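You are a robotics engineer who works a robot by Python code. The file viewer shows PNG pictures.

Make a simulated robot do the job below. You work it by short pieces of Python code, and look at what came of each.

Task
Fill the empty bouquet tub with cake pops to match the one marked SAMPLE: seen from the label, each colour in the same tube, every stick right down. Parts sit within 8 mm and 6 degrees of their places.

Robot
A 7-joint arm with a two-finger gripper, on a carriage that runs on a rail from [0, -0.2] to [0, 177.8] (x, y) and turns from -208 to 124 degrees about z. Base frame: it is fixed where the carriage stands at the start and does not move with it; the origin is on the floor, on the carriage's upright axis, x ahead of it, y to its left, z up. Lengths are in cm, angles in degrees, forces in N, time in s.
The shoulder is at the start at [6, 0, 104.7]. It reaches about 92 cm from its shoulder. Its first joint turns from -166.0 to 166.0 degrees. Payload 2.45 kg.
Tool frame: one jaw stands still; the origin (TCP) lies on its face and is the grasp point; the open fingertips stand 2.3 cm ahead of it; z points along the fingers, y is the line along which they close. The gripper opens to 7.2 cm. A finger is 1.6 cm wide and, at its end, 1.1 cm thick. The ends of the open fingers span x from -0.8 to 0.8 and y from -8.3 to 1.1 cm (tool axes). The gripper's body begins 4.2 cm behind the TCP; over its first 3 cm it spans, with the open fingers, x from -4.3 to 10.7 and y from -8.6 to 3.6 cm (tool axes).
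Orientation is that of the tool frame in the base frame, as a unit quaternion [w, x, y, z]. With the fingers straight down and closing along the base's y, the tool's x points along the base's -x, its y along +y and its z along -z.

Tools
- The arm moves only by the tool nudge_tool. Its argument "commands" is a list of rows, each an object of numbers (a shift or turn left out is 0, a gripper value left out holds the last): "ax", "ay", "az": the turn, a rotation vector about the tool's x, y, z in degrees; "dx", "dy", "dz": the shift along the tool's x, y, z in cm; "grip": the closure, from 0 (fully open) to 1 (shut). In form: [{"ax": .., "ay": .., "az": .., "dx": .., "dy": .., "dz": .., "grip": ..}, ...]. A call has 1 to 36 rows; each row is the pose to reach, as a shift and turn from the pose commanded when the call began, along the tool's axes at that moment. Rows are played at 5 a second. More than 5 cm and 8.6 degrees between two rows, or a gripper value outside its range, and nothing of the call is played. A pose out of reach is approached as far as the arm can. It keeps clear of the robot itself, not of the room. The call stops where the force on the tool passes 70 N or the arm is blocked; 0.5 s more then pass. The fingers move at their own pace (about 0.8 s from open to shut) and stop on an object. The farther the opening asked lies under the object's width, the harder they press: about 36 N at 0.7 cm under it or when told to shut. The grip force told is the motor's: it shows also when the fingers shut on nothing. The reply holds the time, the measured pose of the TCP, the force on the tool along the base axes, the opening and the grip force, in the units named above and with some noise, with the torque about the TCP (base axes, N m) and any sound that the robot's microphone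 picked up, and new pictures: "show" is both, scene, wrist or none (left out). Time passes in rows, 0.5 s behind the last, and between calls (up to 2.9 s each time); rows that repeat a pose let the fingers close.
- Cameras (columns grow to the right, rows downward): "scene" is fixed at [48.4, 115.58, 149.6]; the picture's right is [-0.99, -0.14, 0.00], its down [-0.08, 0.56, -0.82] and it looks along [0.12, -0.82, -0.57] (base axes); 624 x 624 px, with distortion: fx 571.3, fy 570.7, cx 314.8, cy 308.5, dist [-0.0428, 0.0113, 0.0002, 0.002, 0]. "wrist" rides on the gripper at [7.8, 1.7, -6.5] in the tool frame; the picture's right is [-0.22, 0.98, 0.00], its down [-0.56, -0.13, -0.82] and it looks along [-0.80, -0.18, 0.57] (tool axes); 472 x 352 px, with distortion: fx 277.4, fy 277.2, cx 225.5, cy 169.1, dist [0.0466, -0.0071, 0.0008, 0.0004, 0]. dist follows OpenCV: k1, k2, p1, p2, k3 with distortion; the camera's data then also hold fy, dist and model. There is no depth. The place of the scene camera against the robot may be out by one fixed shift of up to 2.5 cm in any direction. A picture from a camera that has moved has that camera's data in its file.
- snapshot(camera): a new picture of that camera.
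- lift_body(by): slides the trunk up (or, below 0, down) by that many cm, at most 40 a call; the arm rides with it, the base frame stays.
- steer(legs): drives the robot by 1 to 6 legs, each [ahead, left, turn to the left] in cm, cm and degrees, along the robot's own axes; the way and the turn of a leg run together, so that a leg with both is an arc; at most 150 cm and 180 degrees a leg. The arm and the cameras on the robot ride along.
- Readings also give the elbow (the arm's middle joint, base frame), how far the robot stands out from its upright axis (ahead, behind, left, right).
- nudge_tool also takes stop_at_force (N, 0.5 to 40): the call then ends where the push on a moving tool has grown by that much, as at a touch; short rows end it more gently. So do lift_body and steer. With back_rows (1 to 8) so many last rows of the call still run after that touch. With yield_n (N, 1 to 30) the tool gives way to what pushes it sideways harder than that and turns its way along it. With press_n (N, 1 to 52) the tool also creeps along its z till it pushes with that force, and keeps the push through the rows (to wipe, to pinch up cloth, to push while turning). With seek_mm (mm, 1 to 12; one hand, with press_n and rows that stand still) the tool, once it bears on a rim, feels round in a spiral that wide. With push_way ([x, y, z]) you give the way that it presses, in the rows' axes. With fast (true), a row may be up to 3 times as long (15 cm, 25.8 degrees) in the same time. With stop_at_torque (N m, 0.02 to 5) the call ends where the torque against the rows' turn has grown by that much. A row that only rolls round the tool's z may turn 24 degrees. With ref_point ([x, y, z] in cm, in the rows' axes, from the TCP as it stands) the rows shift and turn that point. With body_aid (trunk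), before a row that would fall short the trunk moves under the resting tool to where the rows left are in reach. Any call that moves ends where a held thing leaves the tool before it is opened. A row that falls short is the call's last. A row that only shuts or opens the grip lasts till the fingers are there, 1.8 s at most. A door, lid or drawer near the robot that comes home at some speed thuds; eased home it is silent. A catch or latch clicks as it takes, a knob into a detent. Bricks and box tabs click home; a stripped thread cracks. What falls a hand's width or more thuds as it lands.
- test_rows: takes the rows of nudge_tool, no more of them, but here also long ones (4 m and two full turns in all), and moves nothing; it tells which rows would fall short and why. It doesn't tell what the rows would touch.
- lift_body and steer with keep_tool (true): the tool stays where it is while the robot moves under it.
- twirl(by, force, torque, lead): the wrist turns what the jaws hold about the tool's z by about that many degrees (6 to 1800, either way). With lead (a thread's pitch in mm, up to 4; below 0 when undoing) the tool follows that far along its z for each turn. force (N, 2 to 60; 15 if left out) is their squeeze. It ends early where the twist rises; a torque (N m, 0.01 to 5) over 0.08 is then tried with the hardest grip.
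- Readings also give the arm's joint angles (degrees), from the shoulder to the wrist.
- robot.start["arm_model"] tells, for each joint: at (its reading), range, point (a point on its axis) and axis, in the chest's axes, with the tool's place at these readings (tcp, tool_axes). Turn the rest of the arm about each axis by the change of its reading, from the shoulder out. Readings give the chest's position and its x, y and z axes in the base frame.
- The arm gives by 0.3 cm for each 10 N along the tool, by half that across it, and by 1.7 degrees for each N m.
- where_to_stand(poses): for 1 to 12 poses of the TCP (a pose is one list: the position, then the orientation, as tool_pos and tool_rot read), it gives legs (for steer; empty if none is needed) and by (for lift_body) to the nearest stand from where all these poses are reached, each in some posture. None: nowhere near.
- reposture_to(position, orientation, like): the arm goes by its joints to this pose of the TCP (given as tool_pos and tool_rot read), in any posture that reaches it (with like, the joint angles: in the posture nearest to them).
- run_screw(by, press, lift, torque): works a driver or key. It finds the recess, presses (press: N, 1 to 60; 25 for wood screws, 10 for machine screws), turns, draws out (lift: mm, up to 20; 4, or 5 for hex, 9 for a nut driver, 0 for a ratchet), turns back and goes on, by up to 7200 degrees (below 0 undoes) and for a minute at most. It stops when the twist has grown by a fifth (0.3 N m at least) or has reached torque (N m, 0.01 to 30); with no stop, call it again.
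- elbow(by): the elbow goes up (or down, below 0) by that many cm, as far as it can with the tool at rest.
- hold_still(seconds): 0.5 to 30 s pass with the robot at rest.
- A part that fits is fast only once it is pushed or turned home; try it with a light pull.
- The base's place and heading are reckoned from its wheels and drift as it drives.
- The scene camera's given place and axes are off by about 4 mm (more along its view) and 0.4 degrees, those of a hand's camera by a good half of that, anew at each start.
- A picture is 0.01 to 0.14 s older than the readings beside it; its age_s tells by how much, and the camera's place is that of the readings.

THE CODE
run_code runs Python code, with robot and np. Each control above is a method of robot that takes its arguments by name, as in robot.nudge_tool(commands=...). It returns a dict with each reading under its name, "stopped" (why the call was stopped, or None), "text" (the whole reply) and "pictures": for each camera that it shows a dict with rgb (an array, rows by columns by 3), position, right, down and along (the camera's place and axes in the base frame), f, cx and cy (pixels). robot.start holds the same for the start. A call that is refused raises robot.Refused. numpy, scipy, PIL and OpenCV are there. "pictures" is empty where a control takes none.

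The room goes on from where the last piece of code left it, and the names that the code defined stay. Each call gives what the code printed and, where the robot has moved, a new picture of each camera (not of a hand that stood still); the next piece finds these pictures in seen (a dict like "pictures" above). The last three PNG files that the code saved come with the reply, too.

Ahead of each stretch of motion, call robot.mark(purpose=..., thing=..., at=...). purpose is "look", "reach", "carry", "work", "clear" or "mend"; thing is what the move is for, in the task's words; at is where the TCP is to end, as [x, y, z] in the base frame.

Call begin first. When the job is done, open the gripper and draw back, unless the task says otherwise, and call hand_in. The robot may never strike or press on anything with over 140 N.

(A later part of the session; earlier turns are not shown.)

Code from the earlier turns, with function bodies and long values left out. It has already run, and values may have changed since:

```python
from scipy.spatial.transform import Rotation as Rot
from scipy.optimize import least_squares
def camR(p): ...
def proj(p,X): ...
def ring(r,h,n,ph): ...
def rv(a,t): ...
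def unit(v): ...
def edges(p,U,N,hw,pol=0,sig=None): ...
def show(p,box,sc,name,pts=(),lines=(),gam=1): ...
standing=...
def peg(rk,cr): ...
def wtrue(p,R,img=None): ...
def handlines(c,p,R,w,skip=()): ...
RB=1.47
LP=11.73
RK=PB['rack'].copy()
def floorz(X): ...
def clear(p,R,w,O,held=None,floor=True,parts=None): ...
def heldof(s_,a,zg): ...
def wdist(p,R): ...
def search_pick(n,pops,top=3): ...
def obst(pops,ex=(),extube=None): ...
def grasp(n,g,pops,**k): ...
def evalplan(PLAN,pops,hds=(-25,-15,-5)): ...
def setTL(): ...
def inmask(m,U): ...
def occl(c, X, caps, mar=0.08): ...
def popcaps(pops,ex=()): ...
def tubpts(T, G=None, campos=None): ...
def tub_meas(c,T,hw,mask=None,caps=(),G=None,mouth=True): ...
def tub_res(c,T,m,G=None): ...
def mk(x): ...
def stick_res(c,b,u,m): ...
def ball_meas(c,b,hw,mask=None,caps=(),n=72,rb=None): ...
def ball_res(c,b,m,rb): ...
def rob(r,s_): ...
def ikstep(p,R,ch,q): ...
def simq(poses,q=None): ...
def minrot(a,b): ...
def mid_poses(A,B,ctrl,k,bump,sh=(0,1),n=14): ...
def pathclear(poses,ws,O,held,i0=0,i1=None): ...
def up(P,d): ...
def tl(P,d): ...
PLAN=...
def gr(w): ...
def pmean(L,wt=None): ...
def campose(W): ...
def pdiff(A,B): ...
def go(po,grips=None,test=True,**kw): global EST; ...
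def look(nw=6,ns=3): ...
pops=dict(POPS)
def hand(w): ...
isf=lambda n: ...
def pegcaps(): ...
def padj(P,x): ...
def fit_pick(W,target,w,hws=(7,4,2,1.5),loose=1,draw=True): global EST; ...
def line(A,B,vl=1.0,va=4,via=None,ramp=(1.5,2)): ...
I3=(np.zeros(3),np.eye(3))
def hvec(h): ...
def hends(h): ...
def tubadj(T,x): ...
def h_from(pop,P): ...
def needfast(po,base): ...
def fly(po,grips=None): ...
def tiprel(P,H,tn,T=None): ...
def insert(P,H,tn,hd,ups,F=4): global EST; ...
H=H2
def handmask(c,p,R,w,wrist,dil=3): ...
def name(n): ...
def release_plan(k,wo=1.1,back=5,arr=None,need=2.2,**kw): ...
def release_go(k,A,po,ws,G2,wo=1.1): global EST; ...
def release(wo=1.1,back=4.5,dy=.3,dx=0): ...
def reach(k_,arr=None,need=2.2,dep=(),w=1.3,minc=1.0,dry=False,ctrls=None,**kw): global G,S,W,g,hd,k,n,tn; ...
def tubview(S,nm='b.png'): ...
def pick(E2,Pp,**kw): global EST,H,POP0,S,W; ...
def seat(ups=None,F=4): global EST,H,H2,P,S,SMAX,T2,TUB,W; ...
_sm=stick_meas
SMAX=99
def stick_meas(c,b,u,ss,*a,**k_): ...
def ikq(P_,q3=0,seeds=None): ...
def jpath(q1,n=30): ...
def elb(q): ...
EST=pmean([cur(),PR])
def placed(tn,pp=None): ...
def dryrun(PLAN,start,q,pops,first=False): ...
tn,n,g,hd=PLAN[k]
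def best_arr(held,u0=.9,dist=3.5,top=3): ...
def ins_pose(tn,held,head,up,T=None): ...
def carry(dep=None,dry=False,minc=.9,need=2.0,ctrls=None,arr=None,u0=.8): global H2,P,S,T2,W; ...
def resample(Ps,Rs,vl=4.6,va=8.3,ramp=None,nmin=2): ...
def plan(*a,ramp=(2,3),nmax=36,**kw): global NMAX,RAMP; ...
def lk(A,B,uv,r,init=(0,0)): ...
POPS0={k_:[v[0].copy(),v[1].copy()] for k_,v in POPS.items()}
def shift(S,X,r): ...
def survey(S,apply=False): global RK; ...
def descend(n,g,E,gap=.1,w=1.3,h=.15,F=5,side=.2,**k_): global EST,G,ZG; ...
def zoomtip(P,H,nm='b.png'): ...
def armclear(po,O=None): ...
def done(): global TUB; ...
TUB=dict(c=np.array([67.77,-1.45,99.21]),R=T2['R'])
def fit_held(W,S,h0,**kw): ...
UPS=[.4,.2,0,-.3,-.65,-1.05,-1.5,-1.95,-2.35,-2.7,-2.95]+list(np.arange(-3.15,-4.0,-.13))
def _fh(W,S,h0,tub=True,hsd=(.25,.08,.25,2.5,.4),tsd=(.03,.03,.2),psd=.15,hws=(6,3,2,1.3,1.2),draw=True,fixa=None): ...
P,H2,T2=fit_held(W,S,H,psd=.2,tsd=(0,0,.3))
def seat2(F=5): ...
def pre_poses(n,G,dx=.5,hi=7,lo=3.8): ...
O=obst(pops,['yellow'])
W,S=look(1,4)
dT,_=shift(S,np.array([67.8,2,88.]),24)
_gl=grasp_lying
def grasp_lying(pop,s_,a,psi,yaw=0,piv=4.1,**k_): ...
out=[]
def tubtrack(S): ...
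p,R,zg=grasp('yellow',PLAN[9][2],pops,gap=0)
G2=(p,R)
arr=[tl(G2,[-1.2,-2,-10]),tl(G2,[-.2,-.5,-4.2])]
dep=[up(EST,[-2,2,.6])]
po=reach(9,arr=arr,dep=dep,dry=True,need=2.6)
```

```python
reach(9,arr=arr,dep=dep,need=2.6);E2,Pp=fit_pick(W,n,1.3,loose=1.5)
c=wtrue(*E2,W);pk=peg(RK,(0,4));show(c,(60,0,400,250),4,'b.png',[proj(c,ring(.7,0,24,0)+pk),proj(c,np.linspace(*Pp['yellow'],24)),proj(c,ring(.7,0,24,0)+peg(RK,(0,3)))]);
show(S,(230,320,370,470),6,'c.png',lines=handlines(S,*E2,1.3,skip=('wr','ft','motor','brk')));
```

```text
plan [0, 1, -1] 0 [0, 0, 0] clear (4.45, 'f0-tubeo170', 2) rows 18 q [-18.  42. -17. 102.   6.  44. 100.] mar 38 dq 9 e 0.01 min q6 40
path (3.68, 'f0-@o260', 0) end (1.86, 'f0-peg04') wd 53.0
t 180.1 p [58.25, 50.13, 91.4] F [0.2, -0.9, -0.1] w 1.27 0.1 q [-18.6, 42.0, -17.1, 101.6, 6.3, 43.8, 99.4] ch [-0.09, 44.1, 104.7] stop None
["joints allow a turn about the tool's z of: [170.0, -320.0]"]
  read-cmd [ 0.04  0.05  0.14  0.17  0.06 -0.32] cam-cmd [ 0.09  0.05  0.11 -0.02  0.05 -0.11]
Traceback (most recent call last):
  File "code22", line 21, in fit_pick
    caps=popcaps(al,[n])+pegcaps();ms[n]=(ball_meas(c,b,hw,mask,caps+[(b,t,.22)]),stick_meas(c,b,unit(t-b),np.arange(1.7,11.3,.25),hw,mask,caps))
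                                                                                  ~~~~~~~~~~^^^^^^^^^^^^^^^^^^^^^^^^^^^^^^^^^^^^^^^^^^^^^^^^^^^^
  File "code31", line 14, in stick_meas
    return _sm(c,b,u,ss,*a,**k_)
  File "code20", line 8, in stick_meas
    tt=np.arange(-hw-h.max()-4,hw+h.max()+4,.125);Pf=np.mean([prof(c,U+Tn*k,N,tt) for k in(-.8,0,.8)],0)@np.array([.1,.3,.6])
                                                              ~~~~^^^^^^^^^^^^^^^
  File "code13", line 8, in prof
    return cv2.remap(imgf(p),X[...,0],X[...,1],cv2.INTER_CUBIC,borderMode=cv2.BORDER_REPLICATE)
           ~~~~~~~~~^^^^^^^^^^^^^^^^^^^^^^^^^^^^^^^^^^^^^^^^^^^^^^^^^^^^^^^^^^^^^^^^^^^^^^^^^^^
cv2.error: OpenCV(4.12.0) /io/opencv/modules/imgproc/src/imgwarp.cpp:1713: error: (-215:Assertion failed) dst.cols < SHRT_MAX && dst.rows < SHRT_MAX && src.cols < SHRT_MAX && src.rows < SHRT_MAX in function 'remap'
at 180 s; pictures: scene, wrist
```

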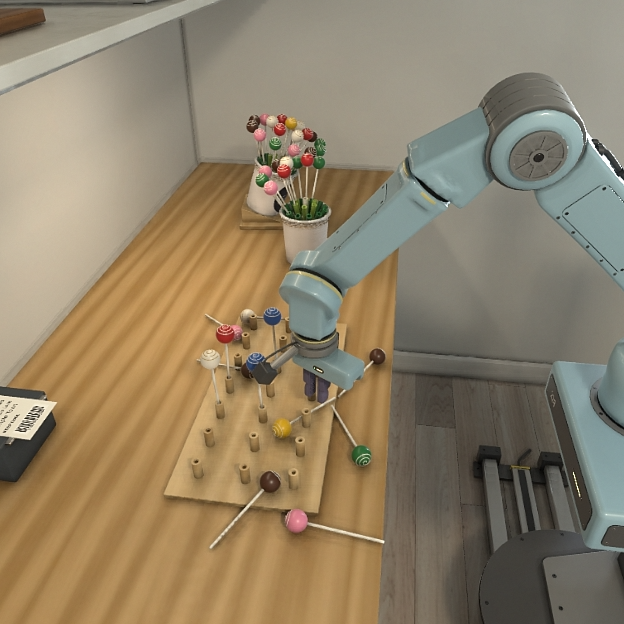

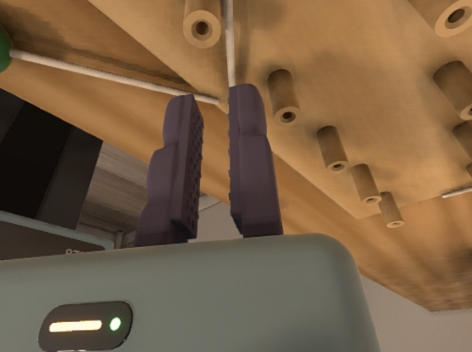

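```python
def infov(c,X):
    d=(X-c['position'])@camR(c).T;return (d[:,2]>2)&(np.abs(d[:,0])<d[:,2]*1.0)&(np.abs(d[:,1])<d[:,2]*.8)
def stick_meas(c,b,u,ss,*a,**k_):
    ss=ss[ss<SMAX];ss=ss[infov(c,b+np.outer(ss,u))] if len(ss) else ss
    if len(ss)==0:return dict(E=np.zeros((0,2)),D=np.zeros((0,3)),s=np.zeros(0),r=np.zeros(0))
    return _sm(c,b,u,ss,*a,**k_)
_bm=ball_meas
def ball_meas(c,b,*a,**k_):
    d=camR(c)@(b-c['position'])
    if d[2]<2.5 or np.hypot(d[0],d[1])>d[2]*1.5:return dict(E=np.zeros((0,2)),D=np.zeros((0,3)))
    return _bm(c,b,*a,**k_)
def peg_meas(c,hw,mask,caps):
    X=[];E=[]
    for cr in [(i,j) for i in range(3) for j in range(7)]:
        p=peg(RK,cr)
        if infov(c,p[None])[0] and np.linalg.norm(p-c['position'])<24:X.append(ring(.69,0,20,0)+p);E.append(ring(1,0,20,0))
    if not X:return dict(X=np.zeros((0,3)),E=np.zeros((0,2)),N=np.zeros((0,2)))
    X=np.vstack(X);E=np.vstack(E);U=proj(c,X);t=proj(c,X+np.cross([0,0,1],E)*.02)-U;N=np.c_[t[:,1],-t[:,0]];N/=np.linalg.norm(N,axis=1)[:,None]
    o,g_=edges(c,U,N,hw);ok=(g_>3)&~inmask(mask,U)&~occl(c,X,caps);return dict(X=X[ok],E=(U+N*o[:,None])[ok],N=N[ok])
def fit_pick(W,target,w,hws=(6,4,2,1.5),loose=1,draw=True):
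    P0=W['est'];c=wtrue(*P0,W);mask=handmask(wtrue(*I3,W),*I3,w,True,1);N=[]
    for n,(b,t) in pops.items():
        if n[0]=='@':continue
        X=np.linspace(b,t,12);U=np.clip(proj(c,X),-99,999);v=infov(c,X)&(U[:,0]>0)&(U[:,0]<472)&(U[:,1]>0)&(U[:,1]<352)&(np.linalg.norm(X-c['position'],axis=1)<32)&~inmask(mask,U)
        if v.sum()>=2 or n==target:N.append(n)
    x=np.zeros(6+6*len(N))
    def mk(x): return wtrue(*padj(P0,x),W),{n:[pops[n][0]+x[6+6*i:9+6*i],pops[n][1]+x[9+6*i:12+6*i]] for i,n in enumerate(N)}
    sd=np.r_[[.15]*3,[.2]*3,np.concatenate([np.array([.12,.12,.03,.1,.1,.05] if n in standing else [.12,.12,.04,.25,.25,.1])*(np.array([loose,loose,1,loose,loose,1]) if n==target else 1) for n in N])]
    for hw in hws:
        c,Pp=mk(x);ms={};al=dict(pops);al.update(Pp);pm=peg_meas(c,hw*.8,mask,popcaps(al))
        for n,(b,t) in Pp.items():
            caps=popcaps(al,[n])+pegcaps();ms[n]=(ball_meas(c,b,hw,mask,caps+[(b,t,.22)]),stick_meas(c,b,unit(t-b),np.arange(1.7,11.3,.25),hw,mask,caps))
        def res(x):
            c,Pp=mk(x);s_=max(.4,hw*.4);r=[x/sd]
            if len(pm['X']):r.append(rob(((proj(c,pm['X'])-pm['E'])*pm['N']).sum(1),s_*1.3)*.4)
            for n,(b,t) in Pp.items():r+=[rob(ball_res(c,b,ms[n][0],RB),s_)*.6,rob(stick_res(c,b,unit(t-b),ms[n][1]),s_)*.6,[(np.linalg.norm(t-b)-LP)/.03]]
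            return np.concatenate(r)
        x=least_squares(res,x,x_scale=sd).x
    c,Pp=mk(x);print('dpose',x[:6],'pegs',len(pm['X']),np.median(np.abs(((proj(c,pm['X'])-pm['E'])*pm['N']).sum(1))).round(2) if len(pm['X']) else None)
    for i,n in enumerate(N):
        b,t=Pp[n];rb_=ball_res(c,b,ms[n][0],RB);rs_=stick_res(c,b,unit(t-b),ms[n][1])
        if n==target or np.abs(x[6+6*i:12+6*i]).max()>.2:print(n,x[6+6*i:12+6*i],'n',len(rb_),len(rs_),'med',np.median(np.abs(rb_)).round(2) if len(rb_) else None,np.median(np.abs(rs_)).round(2) if len(rs_) else None)
    if draw:show(c,(0,0,472,270),2,'a.png',[np.vstack([m[k]['E'] for m in ms.values() for k in(0,1)]+[pm['E']]),proj(c,np.linspace(*Pp[target],20))])
    return padj(P0,x),Pp
E2,Pp=fit_pick(W,n,1.3,loose=1.5)
c=wtrue(*E2,W);pk=peg(RK,(0,4));show(c,(140,0,340,150),6,'b.png',[proj(c,ring(.7,0,24,0)+pk),proj(c,np.linspace(*Pp['yellow'],24)),proj(c,ring(.7,0,24,0)+peg(RK,(0,3)))]);
show(S,(230,320,370,470),6,'c.png',lines=handlines(S,*E2,1.3,skip=('wr','ft','motor','brk')));
```

```text
dpose [-0.    0.08 -0.19  0.02  0.1   0.06] pegs 71 0.23
yellow [ 0.02 -0.02  0.    0.1  -0.08  0.  ] n 0 13 med None 0.05
at 180 s; pictures: a.png, b.png, c.png
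```

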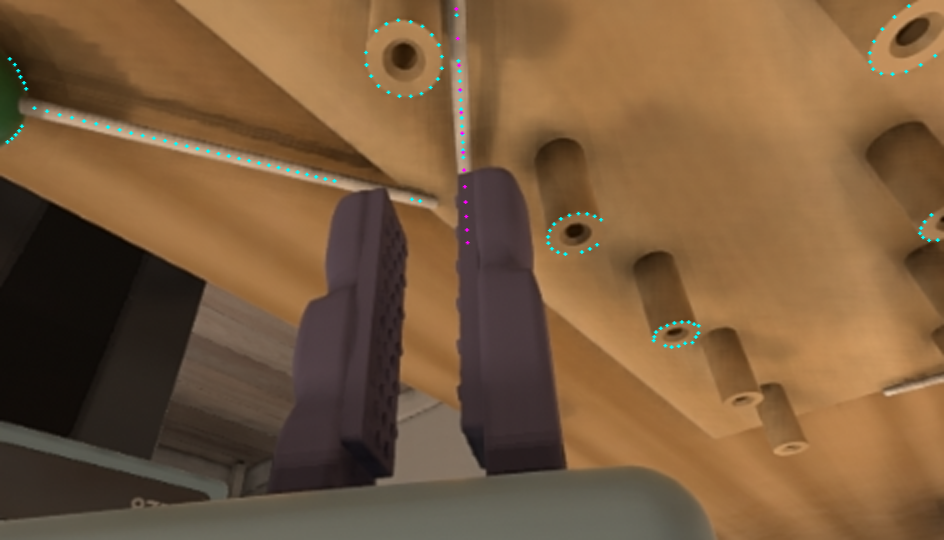

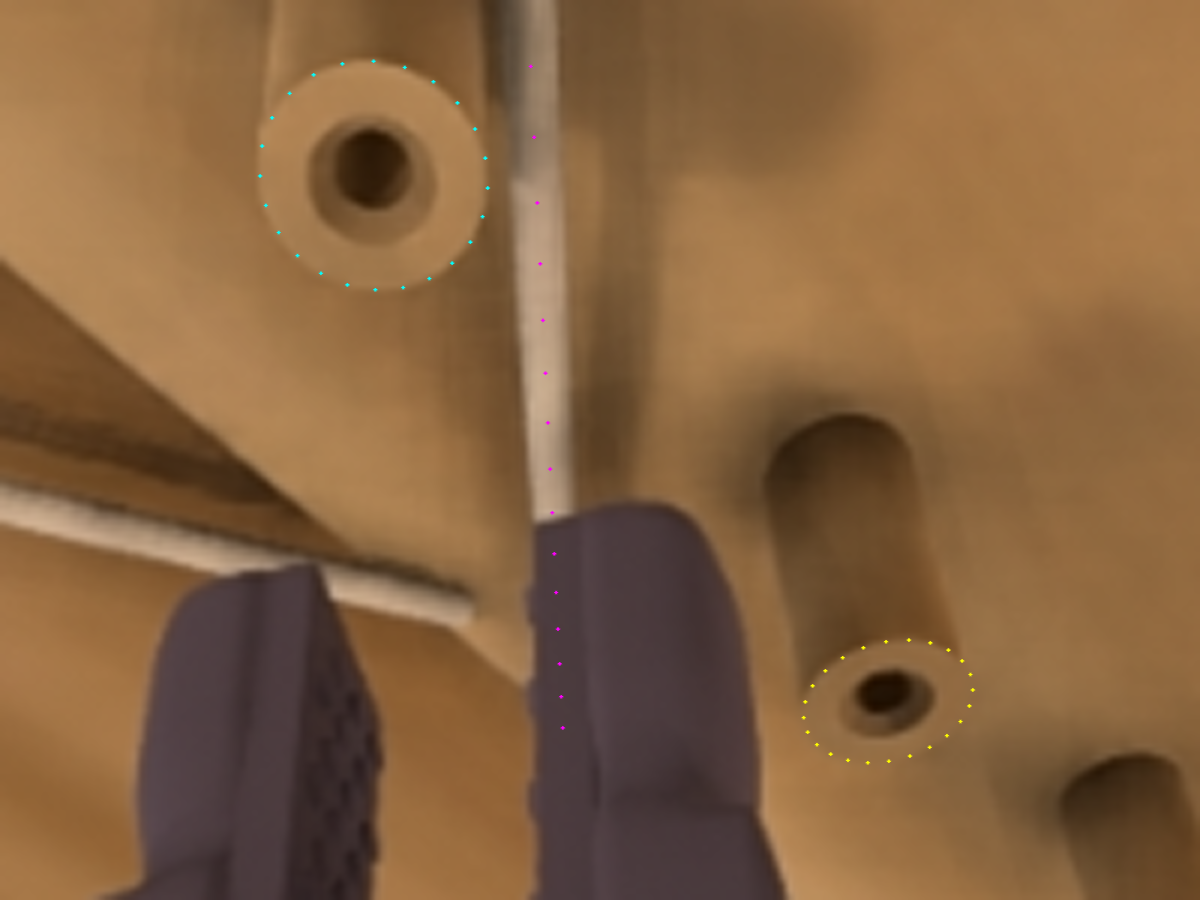

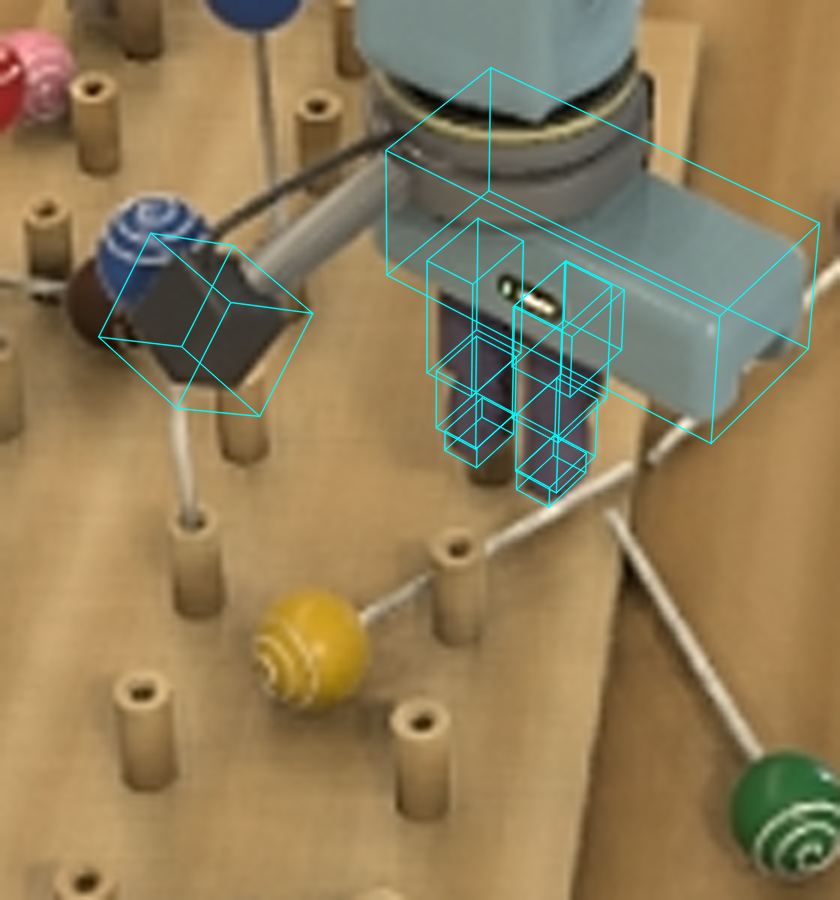

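```python
pick(E2,Pp,gap=0.0,side=0,h=-.1)
show(S,(230,320,370,470),6,'c.png');
```

```text
zg 1.44 d [-0.07 -0.6  -4.35] others (0.55, 'm2-peg04') own (0.25, 'f0-yellow_s')
t 183.0 p [58.78, 49.9, 87.19] F [0.1, 1.2, 0.0] w 0.39 33.4 q [-17.0, 46.6, -15.4, 101.1, 9.2, 38.9, 98.6] ch [-0.09, 44.1, 104.7] stop None
["joints allow a turn about the tool's z of: [170.0, -330.0]"]
  read-cmd [-0.14 -0.02  0.36  0.01  0.1  -0.03] cam-cmd [-0.12 -0.08  0.32 -0.1   0.11 -0.03]
h0 [ 6.3  -0.16  0.79  5.74  0.  ]
dpose [ 0.  0.  0. -0. -0.  0.] held [ 6.31 -0.13  0.81  5.78  0.03] dtub [0. 0. 0.] {'wb': (0, None), 'ws': (28, 0.11)}
at 183 s; pictures: scene, wrist, a.png, c.png
```

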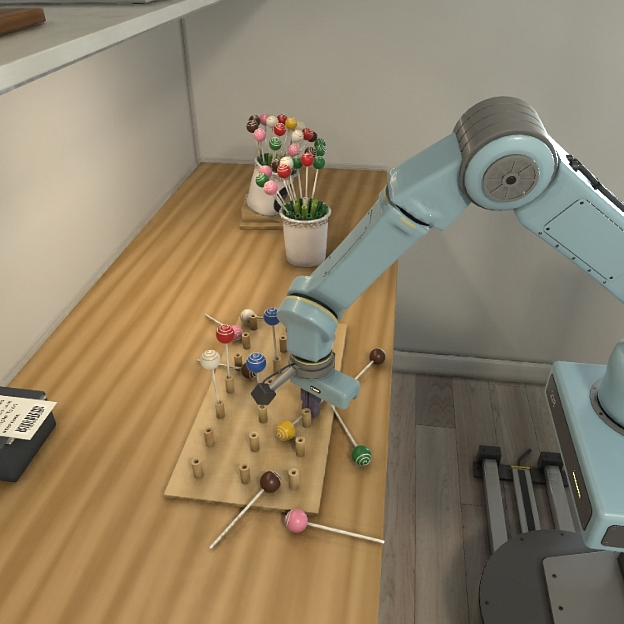

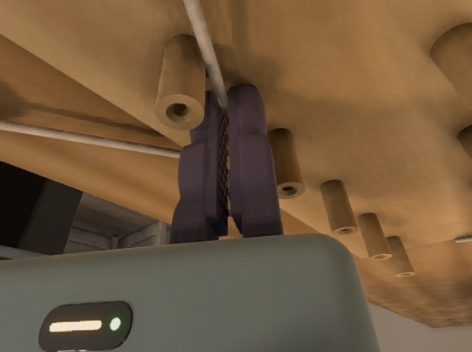

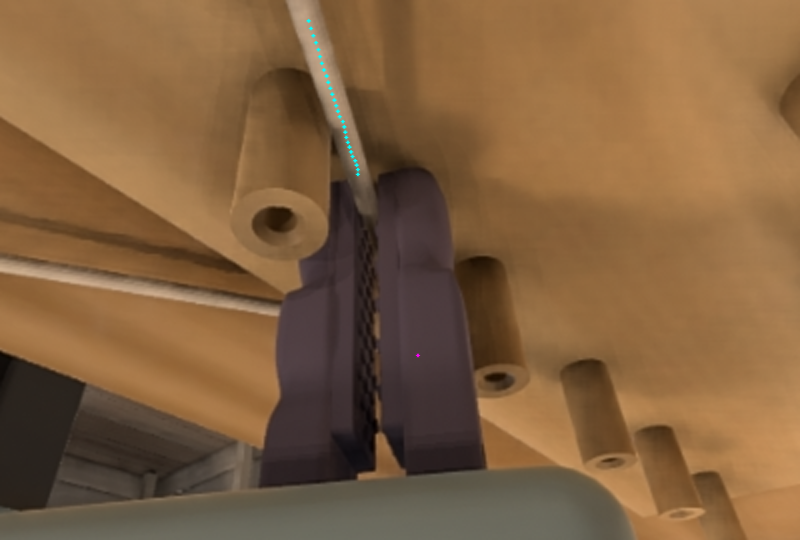

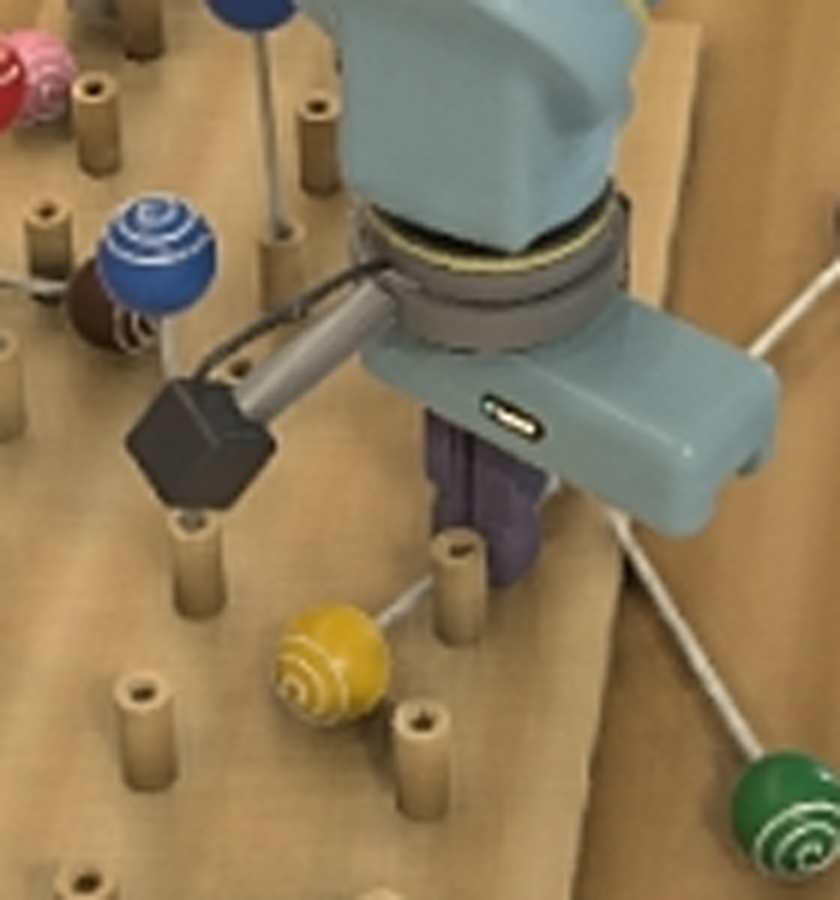

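```python
po=carry(dep=[[-2.5,.5,4]],dry=True,need=2.5,u0=1.0);held=hends(H);print([clear(*x,.42,obst(pops),held) for x in po]);print(np.array([p for p,R in po])[::2].T)
```

```text
arr [-0.28  0.19  0.94] [(2.16, 'm0-@i35'), (2.48, 'm0-@i35'), (3.06, 'm0-@i35'), (4.04, 'held-@i35')] end (1.86, 'm0-@i35')
plan [0, 1.6, 0] 0 [0, 0, 0] clear (3.06, 'm0-@i35', 20) rows 18 q [ 60.  55.  25.  80. 104.  45.  17.] mar 37 dq 11 e 0.00 min q6 36
path (2.67, 'f0-peg04', 2) start (0.82, 'm1-peg04', 0) (0.9, 'm0-peg04', 1) end (1.86, 'm0-@i35', -1)
[(0.2, 'held-peg04'), (0.9, 'm0-peg04'), (2.67, 'f0-peg04'), (4.07, 'cam-blue2'), (3.24, 'held-blue2'), (4.38, 'held-blue2'), (3.6, 'held-blue1'), (3.57, 'held-blue1'), (6.52, 'held-blue1'), (8.34, 'held-peg00'), (10.95, 'held-peg00'), (13.58, 'motor-tub'), (10.67, 'f1-@o50'), (7.73, 'f0-@o50'), (5.65, 'held-tubeo110'), (4.04, 'f0-@i35'), (3.31, 'f0-@i35'), (2.69, 'm0-@i35'), (1.23, 'held-tubeC'), (0.54, 'held-tubeC')]
[[ 58.83  57.51  57.19  58.35  59.75  61.18  62.61  63.83  64.83  66.05]
 [ 49.89  50.13  45.49  38.85  30.82  22.63  14.46   7.47   1.74  -1.3 ]
 [ 87.96  92.09  95.4   97.36  99.72 102.14 104.55 106.61 108.29 106.42]]
at 183 s; pictures: none, as the robot has not moved
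```

```python
carry(dep=[[-2.5,.5,4]],need=2.5,u0=1.1)
show(S,(265,120,365,230),8,'b.png',[proj(S,np.linspace(*[P[0]+P[1]@v for v in hends(H2)],12))]);
```

```text
arr [-0.28  0.19  0.94] [(2.17, 'm0-@i35'), (2.5, 'm0-@i35'), (3.1, 'm0-@i35'), (4.04, 'held-@i35')] end (1.86, 'm0-@i35')
plan [0, 1.6, 0] 0 [0, 0, 0] clear (3.1, 'm0-@i35', 20) rows 18 q [ 60.  55.  25.  80. 104.  46.  17.] mar 37 dq 11 e 0.00 min q6 36
path (2.67, 'f0-peg04', 2) start (0.82, 'm1-peg04', 0) (0.9, 'm0-peg04', 1) end (1.86, 'm0-@i35', -1)
t 187.5 p [66.28, -1.68, 105.97] F [-0.3, 0.6, -0.1] w 0.39 33.3 q [59.8, 54.5, 24.0, 79.8, 104.1, 46.0, 17.4] ch [-0.09, 44.1, 104.65] stop None
["joints allow a turn about the tool's z of: [230.0, -190.0]"]
  read-cmd [ 0.02 -0.24  0.12  0.14 -0.18 -0.12] cam-cmd [ 0.05 -0.28 -0.1  -0.03 -0.08 -0.05]
dpose [-0.03 -0.12 -0.12 -0.05  0.04  0.2 ] held [ 6.45 -0.19  0.87  6.69 -0.22] dtub [ 0.   0.  -0.2] {'wb': (0, None), 'ws': (27, 0.14), 'wt': (108, 0.24), 'sb': (39, 0.21), 'ss': (9, 0.18)}
up 1.12 side(tool) [0.03 0.17 0.29] angle 1.0
at 187 s; pictures: scene, wrist, a.png, b.png
```

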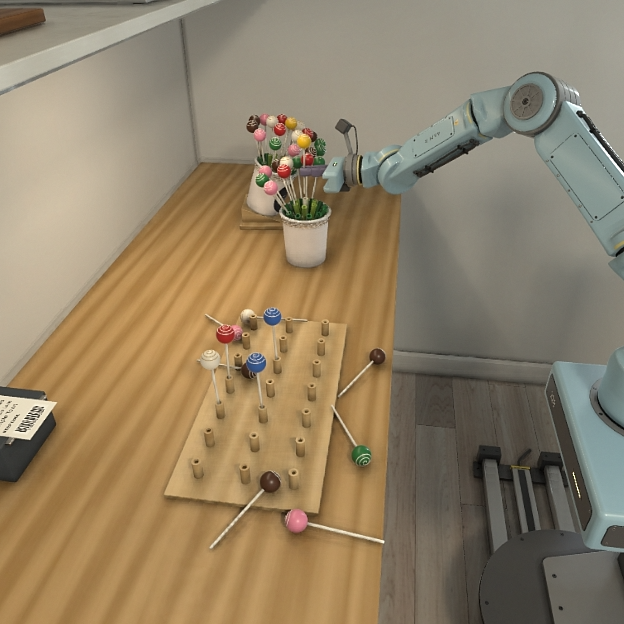

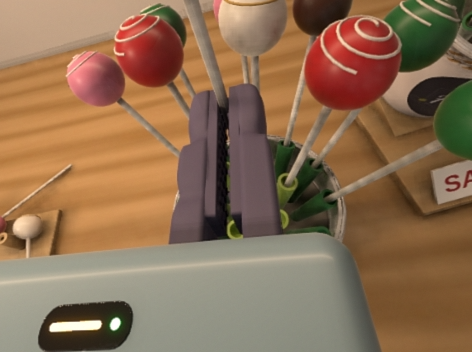

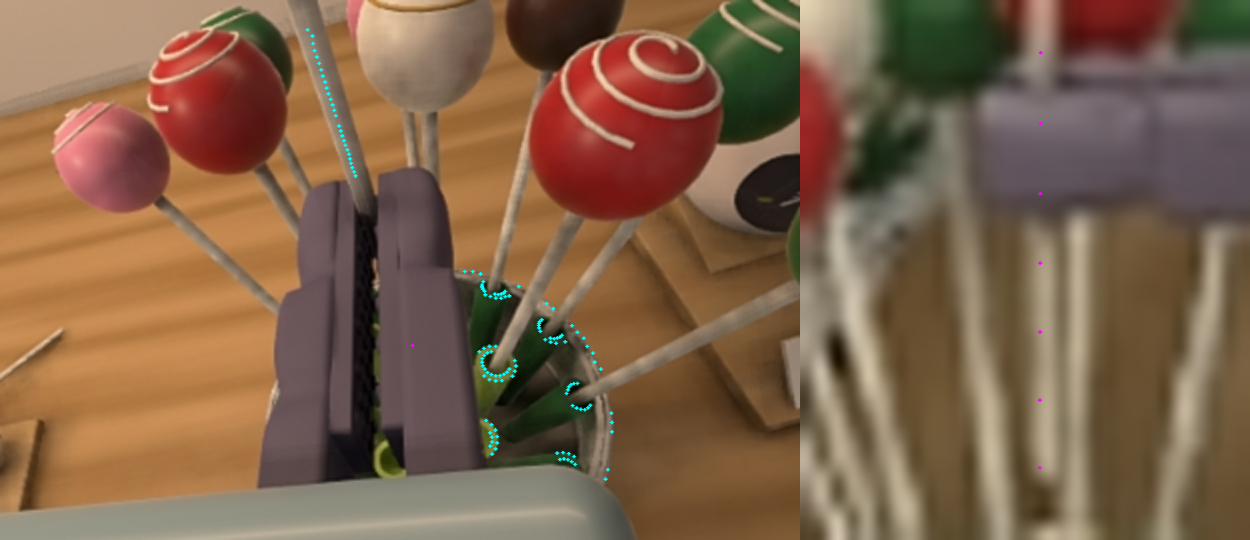

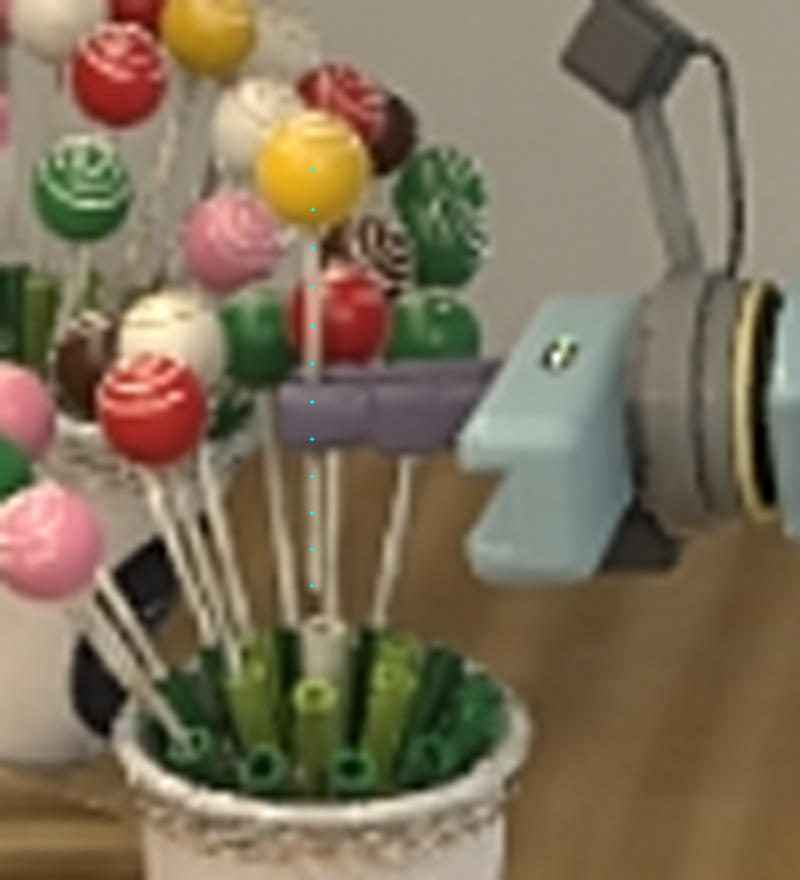

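```python
H2[3]-=.35;H2[4]=-.1;held=hends(H2)
P_=ins_pose(tn,held,hd,-3.5);print(clear(*P_,.42,obst(pops),parts=lambda x:not isf(x)),clear(*P_,1.1,obst(pops),parts=isf))
assert clear(*P_,.42,obst(pops))[0]>.5
seat(ups=[.9,.6]+UPS,F=5)
```

```text
(1.61, 'motor-tub') (0.65, 'f1-tubeC')
up 1.12 side(tool) [0.02 0.2  0.22] angle 0.6
clear (0.23, 'm1-tubeC')
t 191.8 p [66.0, -1.28, 101.47] F [0.1, -0.6, 0.1] w 0.39 33.7 q [59.3, 58.0, 23.1, 80.9, 106.1, 48.8, 11.3] ch [0.04, 44.16, 104.63] stop stopped in row 19: the force on the tool changed by as much as was asked; the commanded pose now lies on the row's line, as far along as the tool got
["joints allow a turn about the tool's z of: [240.0, -190.0]", "stopped in row 19: the force on the tool changed by as much as was asked; the commanded pose now lies on the row's line, as far along as the tool got"]
  read-cmd [-0.11  0.24  0.77 -0.05 -0.25 -0.11] cam-cmd [-0.03  0.19  0.44 -0.22 -0.16 -0.03]
up -3.32 side(tool) [-0.01 -0.19 -0.07] angle 0.2
dpose [ 0.08 -0.13  0.03 -0.17  0.07  0.53] held [ 6.41 -0.19  0.82  6.21 -0.15] dtub [-0.    0.   -0.53] {'wb': (0, None), 'ws': (28, 0.1), 'wt': (271, 0.16), 'sb': (39, 0.11), 'ss': (0, None)}
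up -3.32 side(tool) [-0.01 -0.08 -0.07] angle 0.2
at 192 s; pictures: scene, wrist, a.png
```

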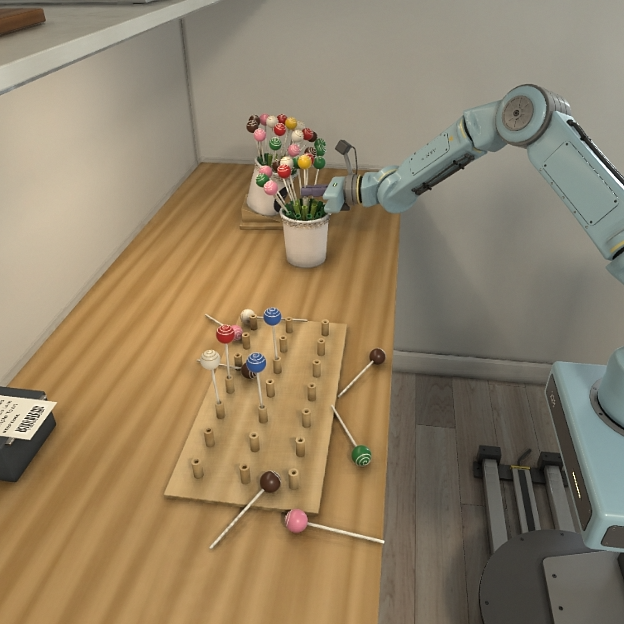

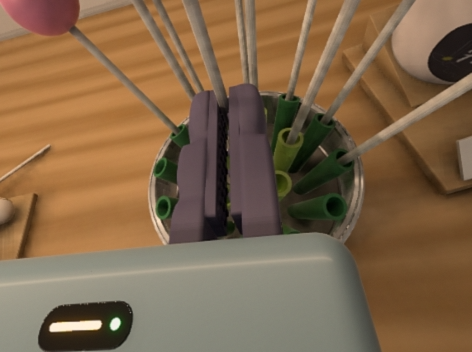

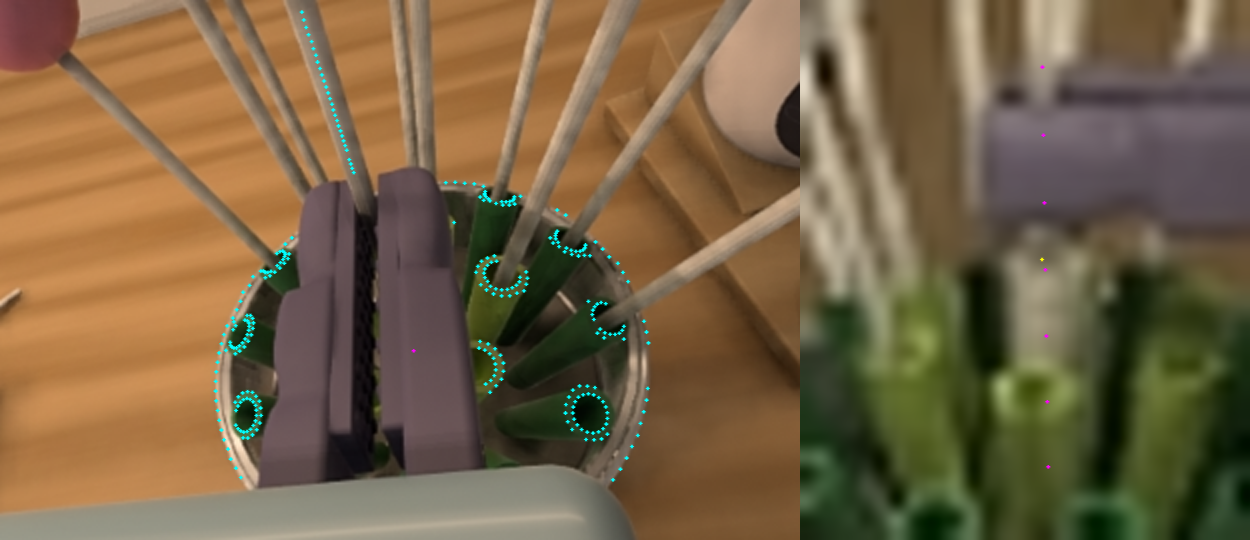

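```python
def fit_tub(W):
    global TUB
    P0=W['est'];wm=handmask(wtrue(*I3,W),*I3,1.1,True,1);x=np.zeros(9);sd=np.r_[[.15]*3,[.2]*3,.005,.03,1.5];oc=popcaps(pops)
    for hw in(4,2.5,1.5,1.1):
        c=wtrue(*padj(P0,x),W);m=tub_meas(c,tubadj(TUB,x[6:]),hw,wm,oc)
        if len(m['i'])<60:print('few tub points');return
        f=least_squares(lambda x:np.r_[x/sd,rob(tub_res(wtrue(*padj(P0,x),W),tubadj(TUB,x[6:]),m),.35*max(1,hw*.7))*.4],x,x_scale=sd);x=f.x
    TUB=tubadj(TUB,x[6:]);print('fit_tub',x,len(m['i']),np.median(np.abs(tub_res(wtrue(*padj(P0,x),W),TUB,m))).round(2),TUB['c'],Rot.from_matrix(TUB['R']).as_rotvec(degrees=True)[2].round(2))
def done(**kw):
    global TUB,W,S
    TUB=dict(c=TUB['c'],R=T2['R']);placed(tn);release(**kw);W,S=look(5,4);survey(S,True);tubtrack(S);fit_tub(W)
done(dx=1.0,back=5)
PLAN[10]=('o80','brown2',(3.5,15,0),-8)
dep=[up(EST,[-3,2,.8])];po=reach(10,dep=dep,need=3.2,dry=True);print(np.array([p for p,R in po])[::3].T,armclear(po))
```

```text
release clear (0.85, 'f1-tubeC')
t 193.5 p [61.08, -1.16, 102.91] F [-1.1, 0.3, 0.8] w 1.09 0.1 q [64.0, 52.7, 22.9, 90.1, 104.6, 53.6, 8.3] ch [0.06, 44.15, 104.63] stop None
["joints allow a turn about the tool's z of: [240.0, -190.0]"]
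  read-cmd [-0.17  0.2   0.04  0.18 -0.19 -0.49] cam-cmd [-0.26  0.09 -0.    0.15  0.07 -0.54]
rack 8 [ 0.01 -0.12] 0.49
blue1 [ 0.17 -0.17] 0.05; redS3 [-0.06 -0.17] 0.04; whiteS [0.12 0.04] 0.01; blue2 [ 0.14 -0.21] 0.04; white1 [ 0.15 -0.01] 0.07; pink1 [-0.01 -0.13] 0.06; brown1 [ 0.07 -0.09] 0.07; brown2 [ 0. -0.] 0.02; green2 [0. 0.] 0.02; brown4 [-0.08 -0.13] 0.04; pink2 [0.01 0.02] 0.01
tub (array([-0.16,  0.16]), 0.0163083728402853) sample (array([-0.02,  0.19]), 0.2608386278152466)
tub [-0.16  0.16] 0.0163083728402853 [67.65 -1.44 99.21]
fit_tub [-0.12 -0.08 -0.03 -0.1   0.08 -0.01  0.    0.   -0.44] 275 0.13 [67.65 -1.44 99.21] -0.75
plan [0, 1.6, 0] -1 [0, 0, 0] clear (4.07, 'f0-brown2', 20) rows 32 q [ 26.  36.  17. 121. -10.  25. -74.] mar 26 dq 7 e 0.01 min q6 25
path (3.76, 'f0-brown2', 29) end (1.44, 'f0-brown2') wd 43.4
[[ 59.83  57.35  56.46  55.52  54.55  53.56  52.56  51.57  50.6   49.67  49.34]
 [ -0.4    3.7    7.21  10.9   14.72  18.63  22.56  26.46  30.27  33.95  36.81]
 [103.22 102.81 101.77 100.69  99.56  98.41  97.25  96.11  94.98  93.9   90.8 ]] (15.4, 'tub')
at 193 s; pictures: scene, wrist
```

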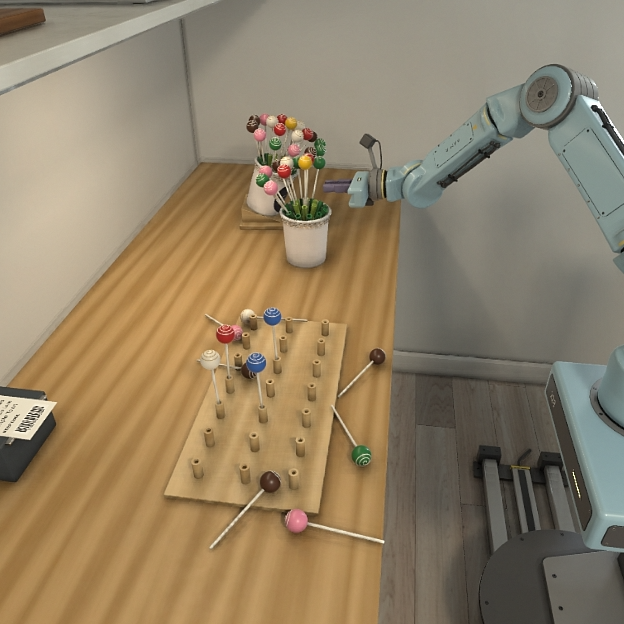

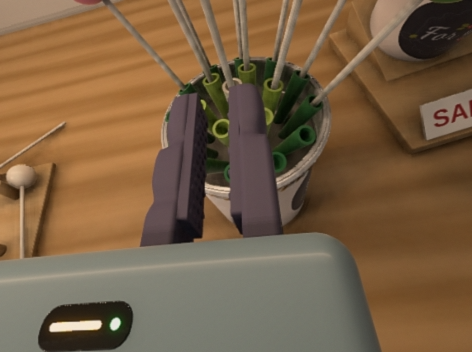

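```python
reach(10,dep=dep,need=3.2);E2,Pp=fit_pick(W,n,1.3)
```

```text
plan [0, 1.6, 0] -1 [0, 0, 0] clear (4.07, 'f0-brown2', 20) rows 32 q [ 26.  36.  17. 121. -10.  25. -74.] mar 26 dq 7 e 0.01 min q6 25
path (3.76, 'f0-brown2', 29) end (1.44, 'f0-brown2') wd 43.4
t 200.4 p [49.73, 37.28, 90.54] F [0.3, -1.4, 0.1] w 1.33 0.1 q [26.6, 35.5, 18.1, 120.4, -10.5, 26.4, -73.9] ch [0.03, 44.16, 104.63] stop None
["joints allow a turn about the tool's z of: [360.0, -140.0]"]
  read-cmd [0.3  0.33 0.47 0.35 0.26 0.01] cam-cmd [0.25 0.33 0.34 0.49 0.18 0.16]
dpose [-0.08  0.06 -0.06  0.11  0.06 -0.02] pegs 45 0.77
brown2 [ 0.   -0.04 -0.01 -0.13  0.04 -0.  ] n 31 11 med 0.1 0.04
at 200 s; pictures: scene, wrist, a.png
```

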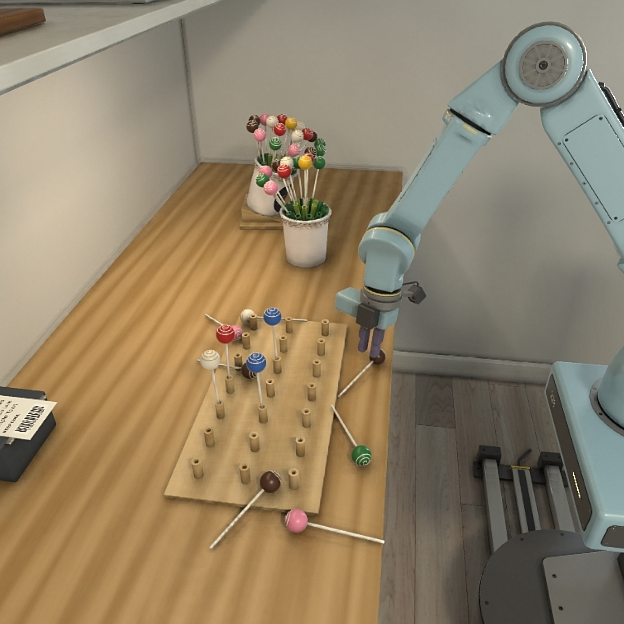

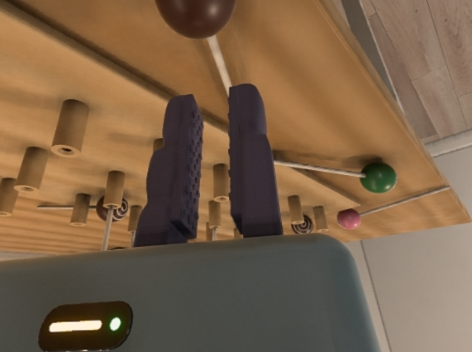

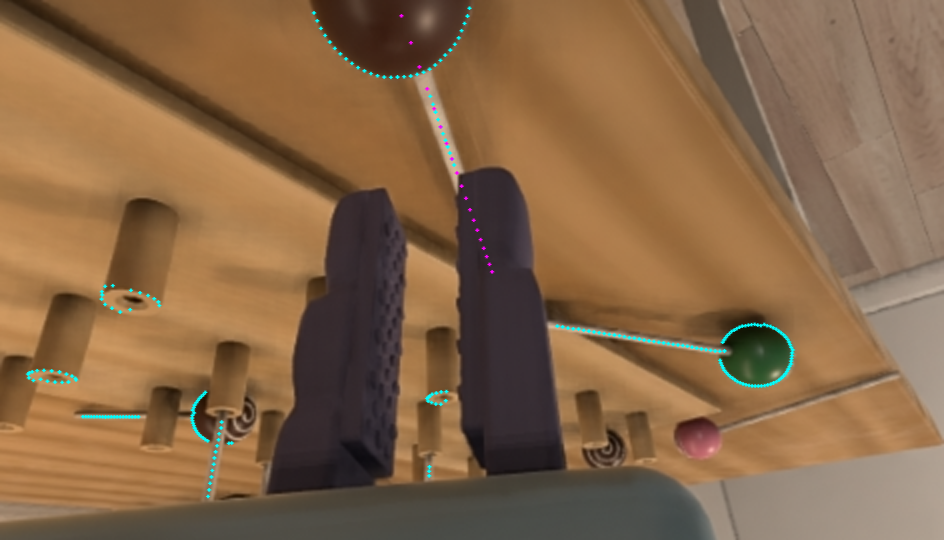

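```python
pick(E2,Pp,gap=.05,h=0.0)
if n not in pops:
    print('zg',H[2]+H[0]*np.tan(np.radians(H[3])));carry(need=2.5,u0=1.1,minc=1.5)
```

```text
zg 1.40 d [ 0.13  0.3  -4.  ] others (3.39, 'body-peg01') own (0.04, 'f1-brown2_s')
t 203.2 p [50.24, 37.66, 86.46] F [-0.7, 0.0, 0.1] w 0.42 32.6 q [24.2, 40.7, 16.0, 120.0, -10.6, 19.9, -71.3] ch [0.04, 44.16, 104.63] stop None
["joints allow a turn about the tool's z of: [340.0, -150.0]"]
  read-cmd [ 0.06 -0.08  0.12 -0.12 -0.15 -0.29] cam-cmd [ 0.11 -0.06  0.   -0.04 -0.35 -0.09]
h0 [ 3.38 -0.16  0.49 15.    0.  ]
dpose [ 0.  0.  0. -0.  0. -0.] held [ 3.12 -0.17  0.45 15.    0.  ] dtub [0. 0. 0.] {'wb': (75, 0.35), 'ws': (0, None)}
zg 1.2835950653305062
arr [0.   0.62 0.78] [(2.26, 'held-tub'), (3.2, 'held-@o50'), (3.38, 'held-@o50'), (3.61, 'held-@o50')] end (2.32, 'f0-@o50')
plan [0, 1.6, 0] 1 [0, 0, 0] clear (3.38, 'held-@o50', 20) rows 30 q [ 44.  44.  15.  95. 144.  38. -32.] mar 19 dq 13 e 0.00 min q6 20
path (3.42, 'held-@o50', 29) start (1.03, 'f0-floor', 0) (3.03, 'f0-floor', 1) end (1.14, 'held-tub', -1)
t 210.0 p [68.43, 8.03, 105.9] F [0.3, -0.6, -0.1] w 0.42 33.1 q [42.5, 43.5, 12.1, 94.7, 143.2, 39.0, -29.9] ch [0.05, 44.15, 104.63] stop None
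["joints allow a turn about the tool's z of: [240.0, -250.0]"]
  read-cmd [ 0.23 -0.02 -0.   -0.   -0.21 -0.31] cam-cmd [ 0.26 -0.07 -0.15 -0.18 -0.05 -0.23]
dpose [-0.08 -0.21 -0.05  0.04  0.13 -0.04] held [ 3.18 -0.16  0.38 15.84 -0.01] dtub [ 0.    0.   -0.06] {'wb': (76, 0.21), 'ws': (0, None), 'wt': (334, 0.11), 'sb': (29, 0.2), 'ss': (7, 0.06)}
up 0.98 side(tool) [0.06 0.16 0.21] angle 0.7
at 210 s; pictures: scene, wrist, a.png
```

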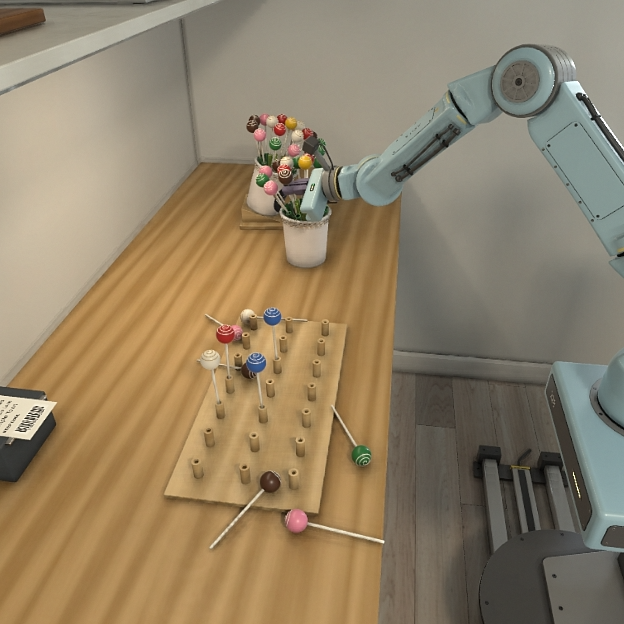

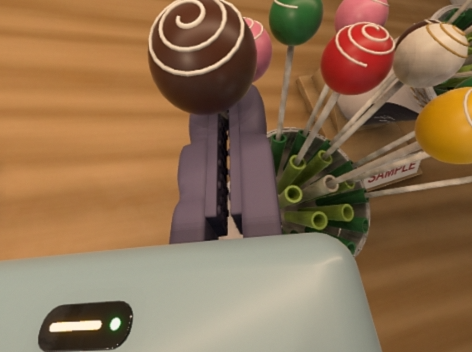

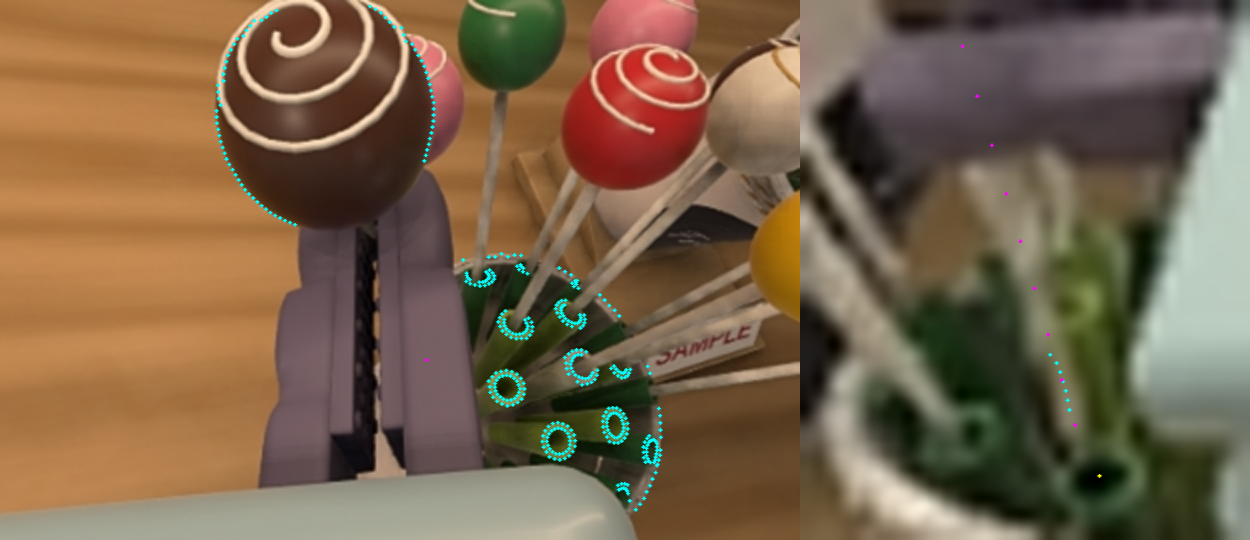

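```python
seat(ups=[.8,.55]+UPS,F=5)
```

```text
up 0.98 side(tool) [0.06 0.16 0.21] angle 0.7
clear (1.85, 'f0-@o50')
t 214.2 p [67.78, 6.14, 102.12] F [1.0, -1.3, 0.9] w 0.42 33.2 q [44.3, 47.8, 12.1, 93.8, 140.6, 42.0, -31.8] ch [0.04, 44.16, 104.67] stop stopped in row 19: the force on the tool changed by as much as was asked; the commanded pose now lies on the row's line, as far along as the tool got
["joints allow a turn about the tool's z of: [240.0, -250.0]", "stopped in row 19: the force on the tool changed by as much as was asked; the commanded pose now lies on the row's line, as far along as the tool got"]
  read-cmd [ 0.03  0.51  0.67 -0.52 -0.23  0.17] cam-cmd [-0.1   0.47  0.37 -0.56 -0.14  0.26]
up -3.24 side(tool) [-0.02 -0.09 -0.07] angle 0.6
dpose [ 0.04 -0.14 -0.06 -0.05  0.18 -0.02] held [ 3.15 -0.18  0.4  16.11 -0.02] dtub [ 0.    0.   -0.09] {'wb': (77, 0.2), 'ws': (0, None), 'wt': (352, 0.1), 'sb': (26, 0.55), 'ss': (7, 0.05)}
up -3.39 side(tool) [ 0.01 -0.02  0.02] angle 0.7
at 214 s; pictures: scene, wrist, a.png
```

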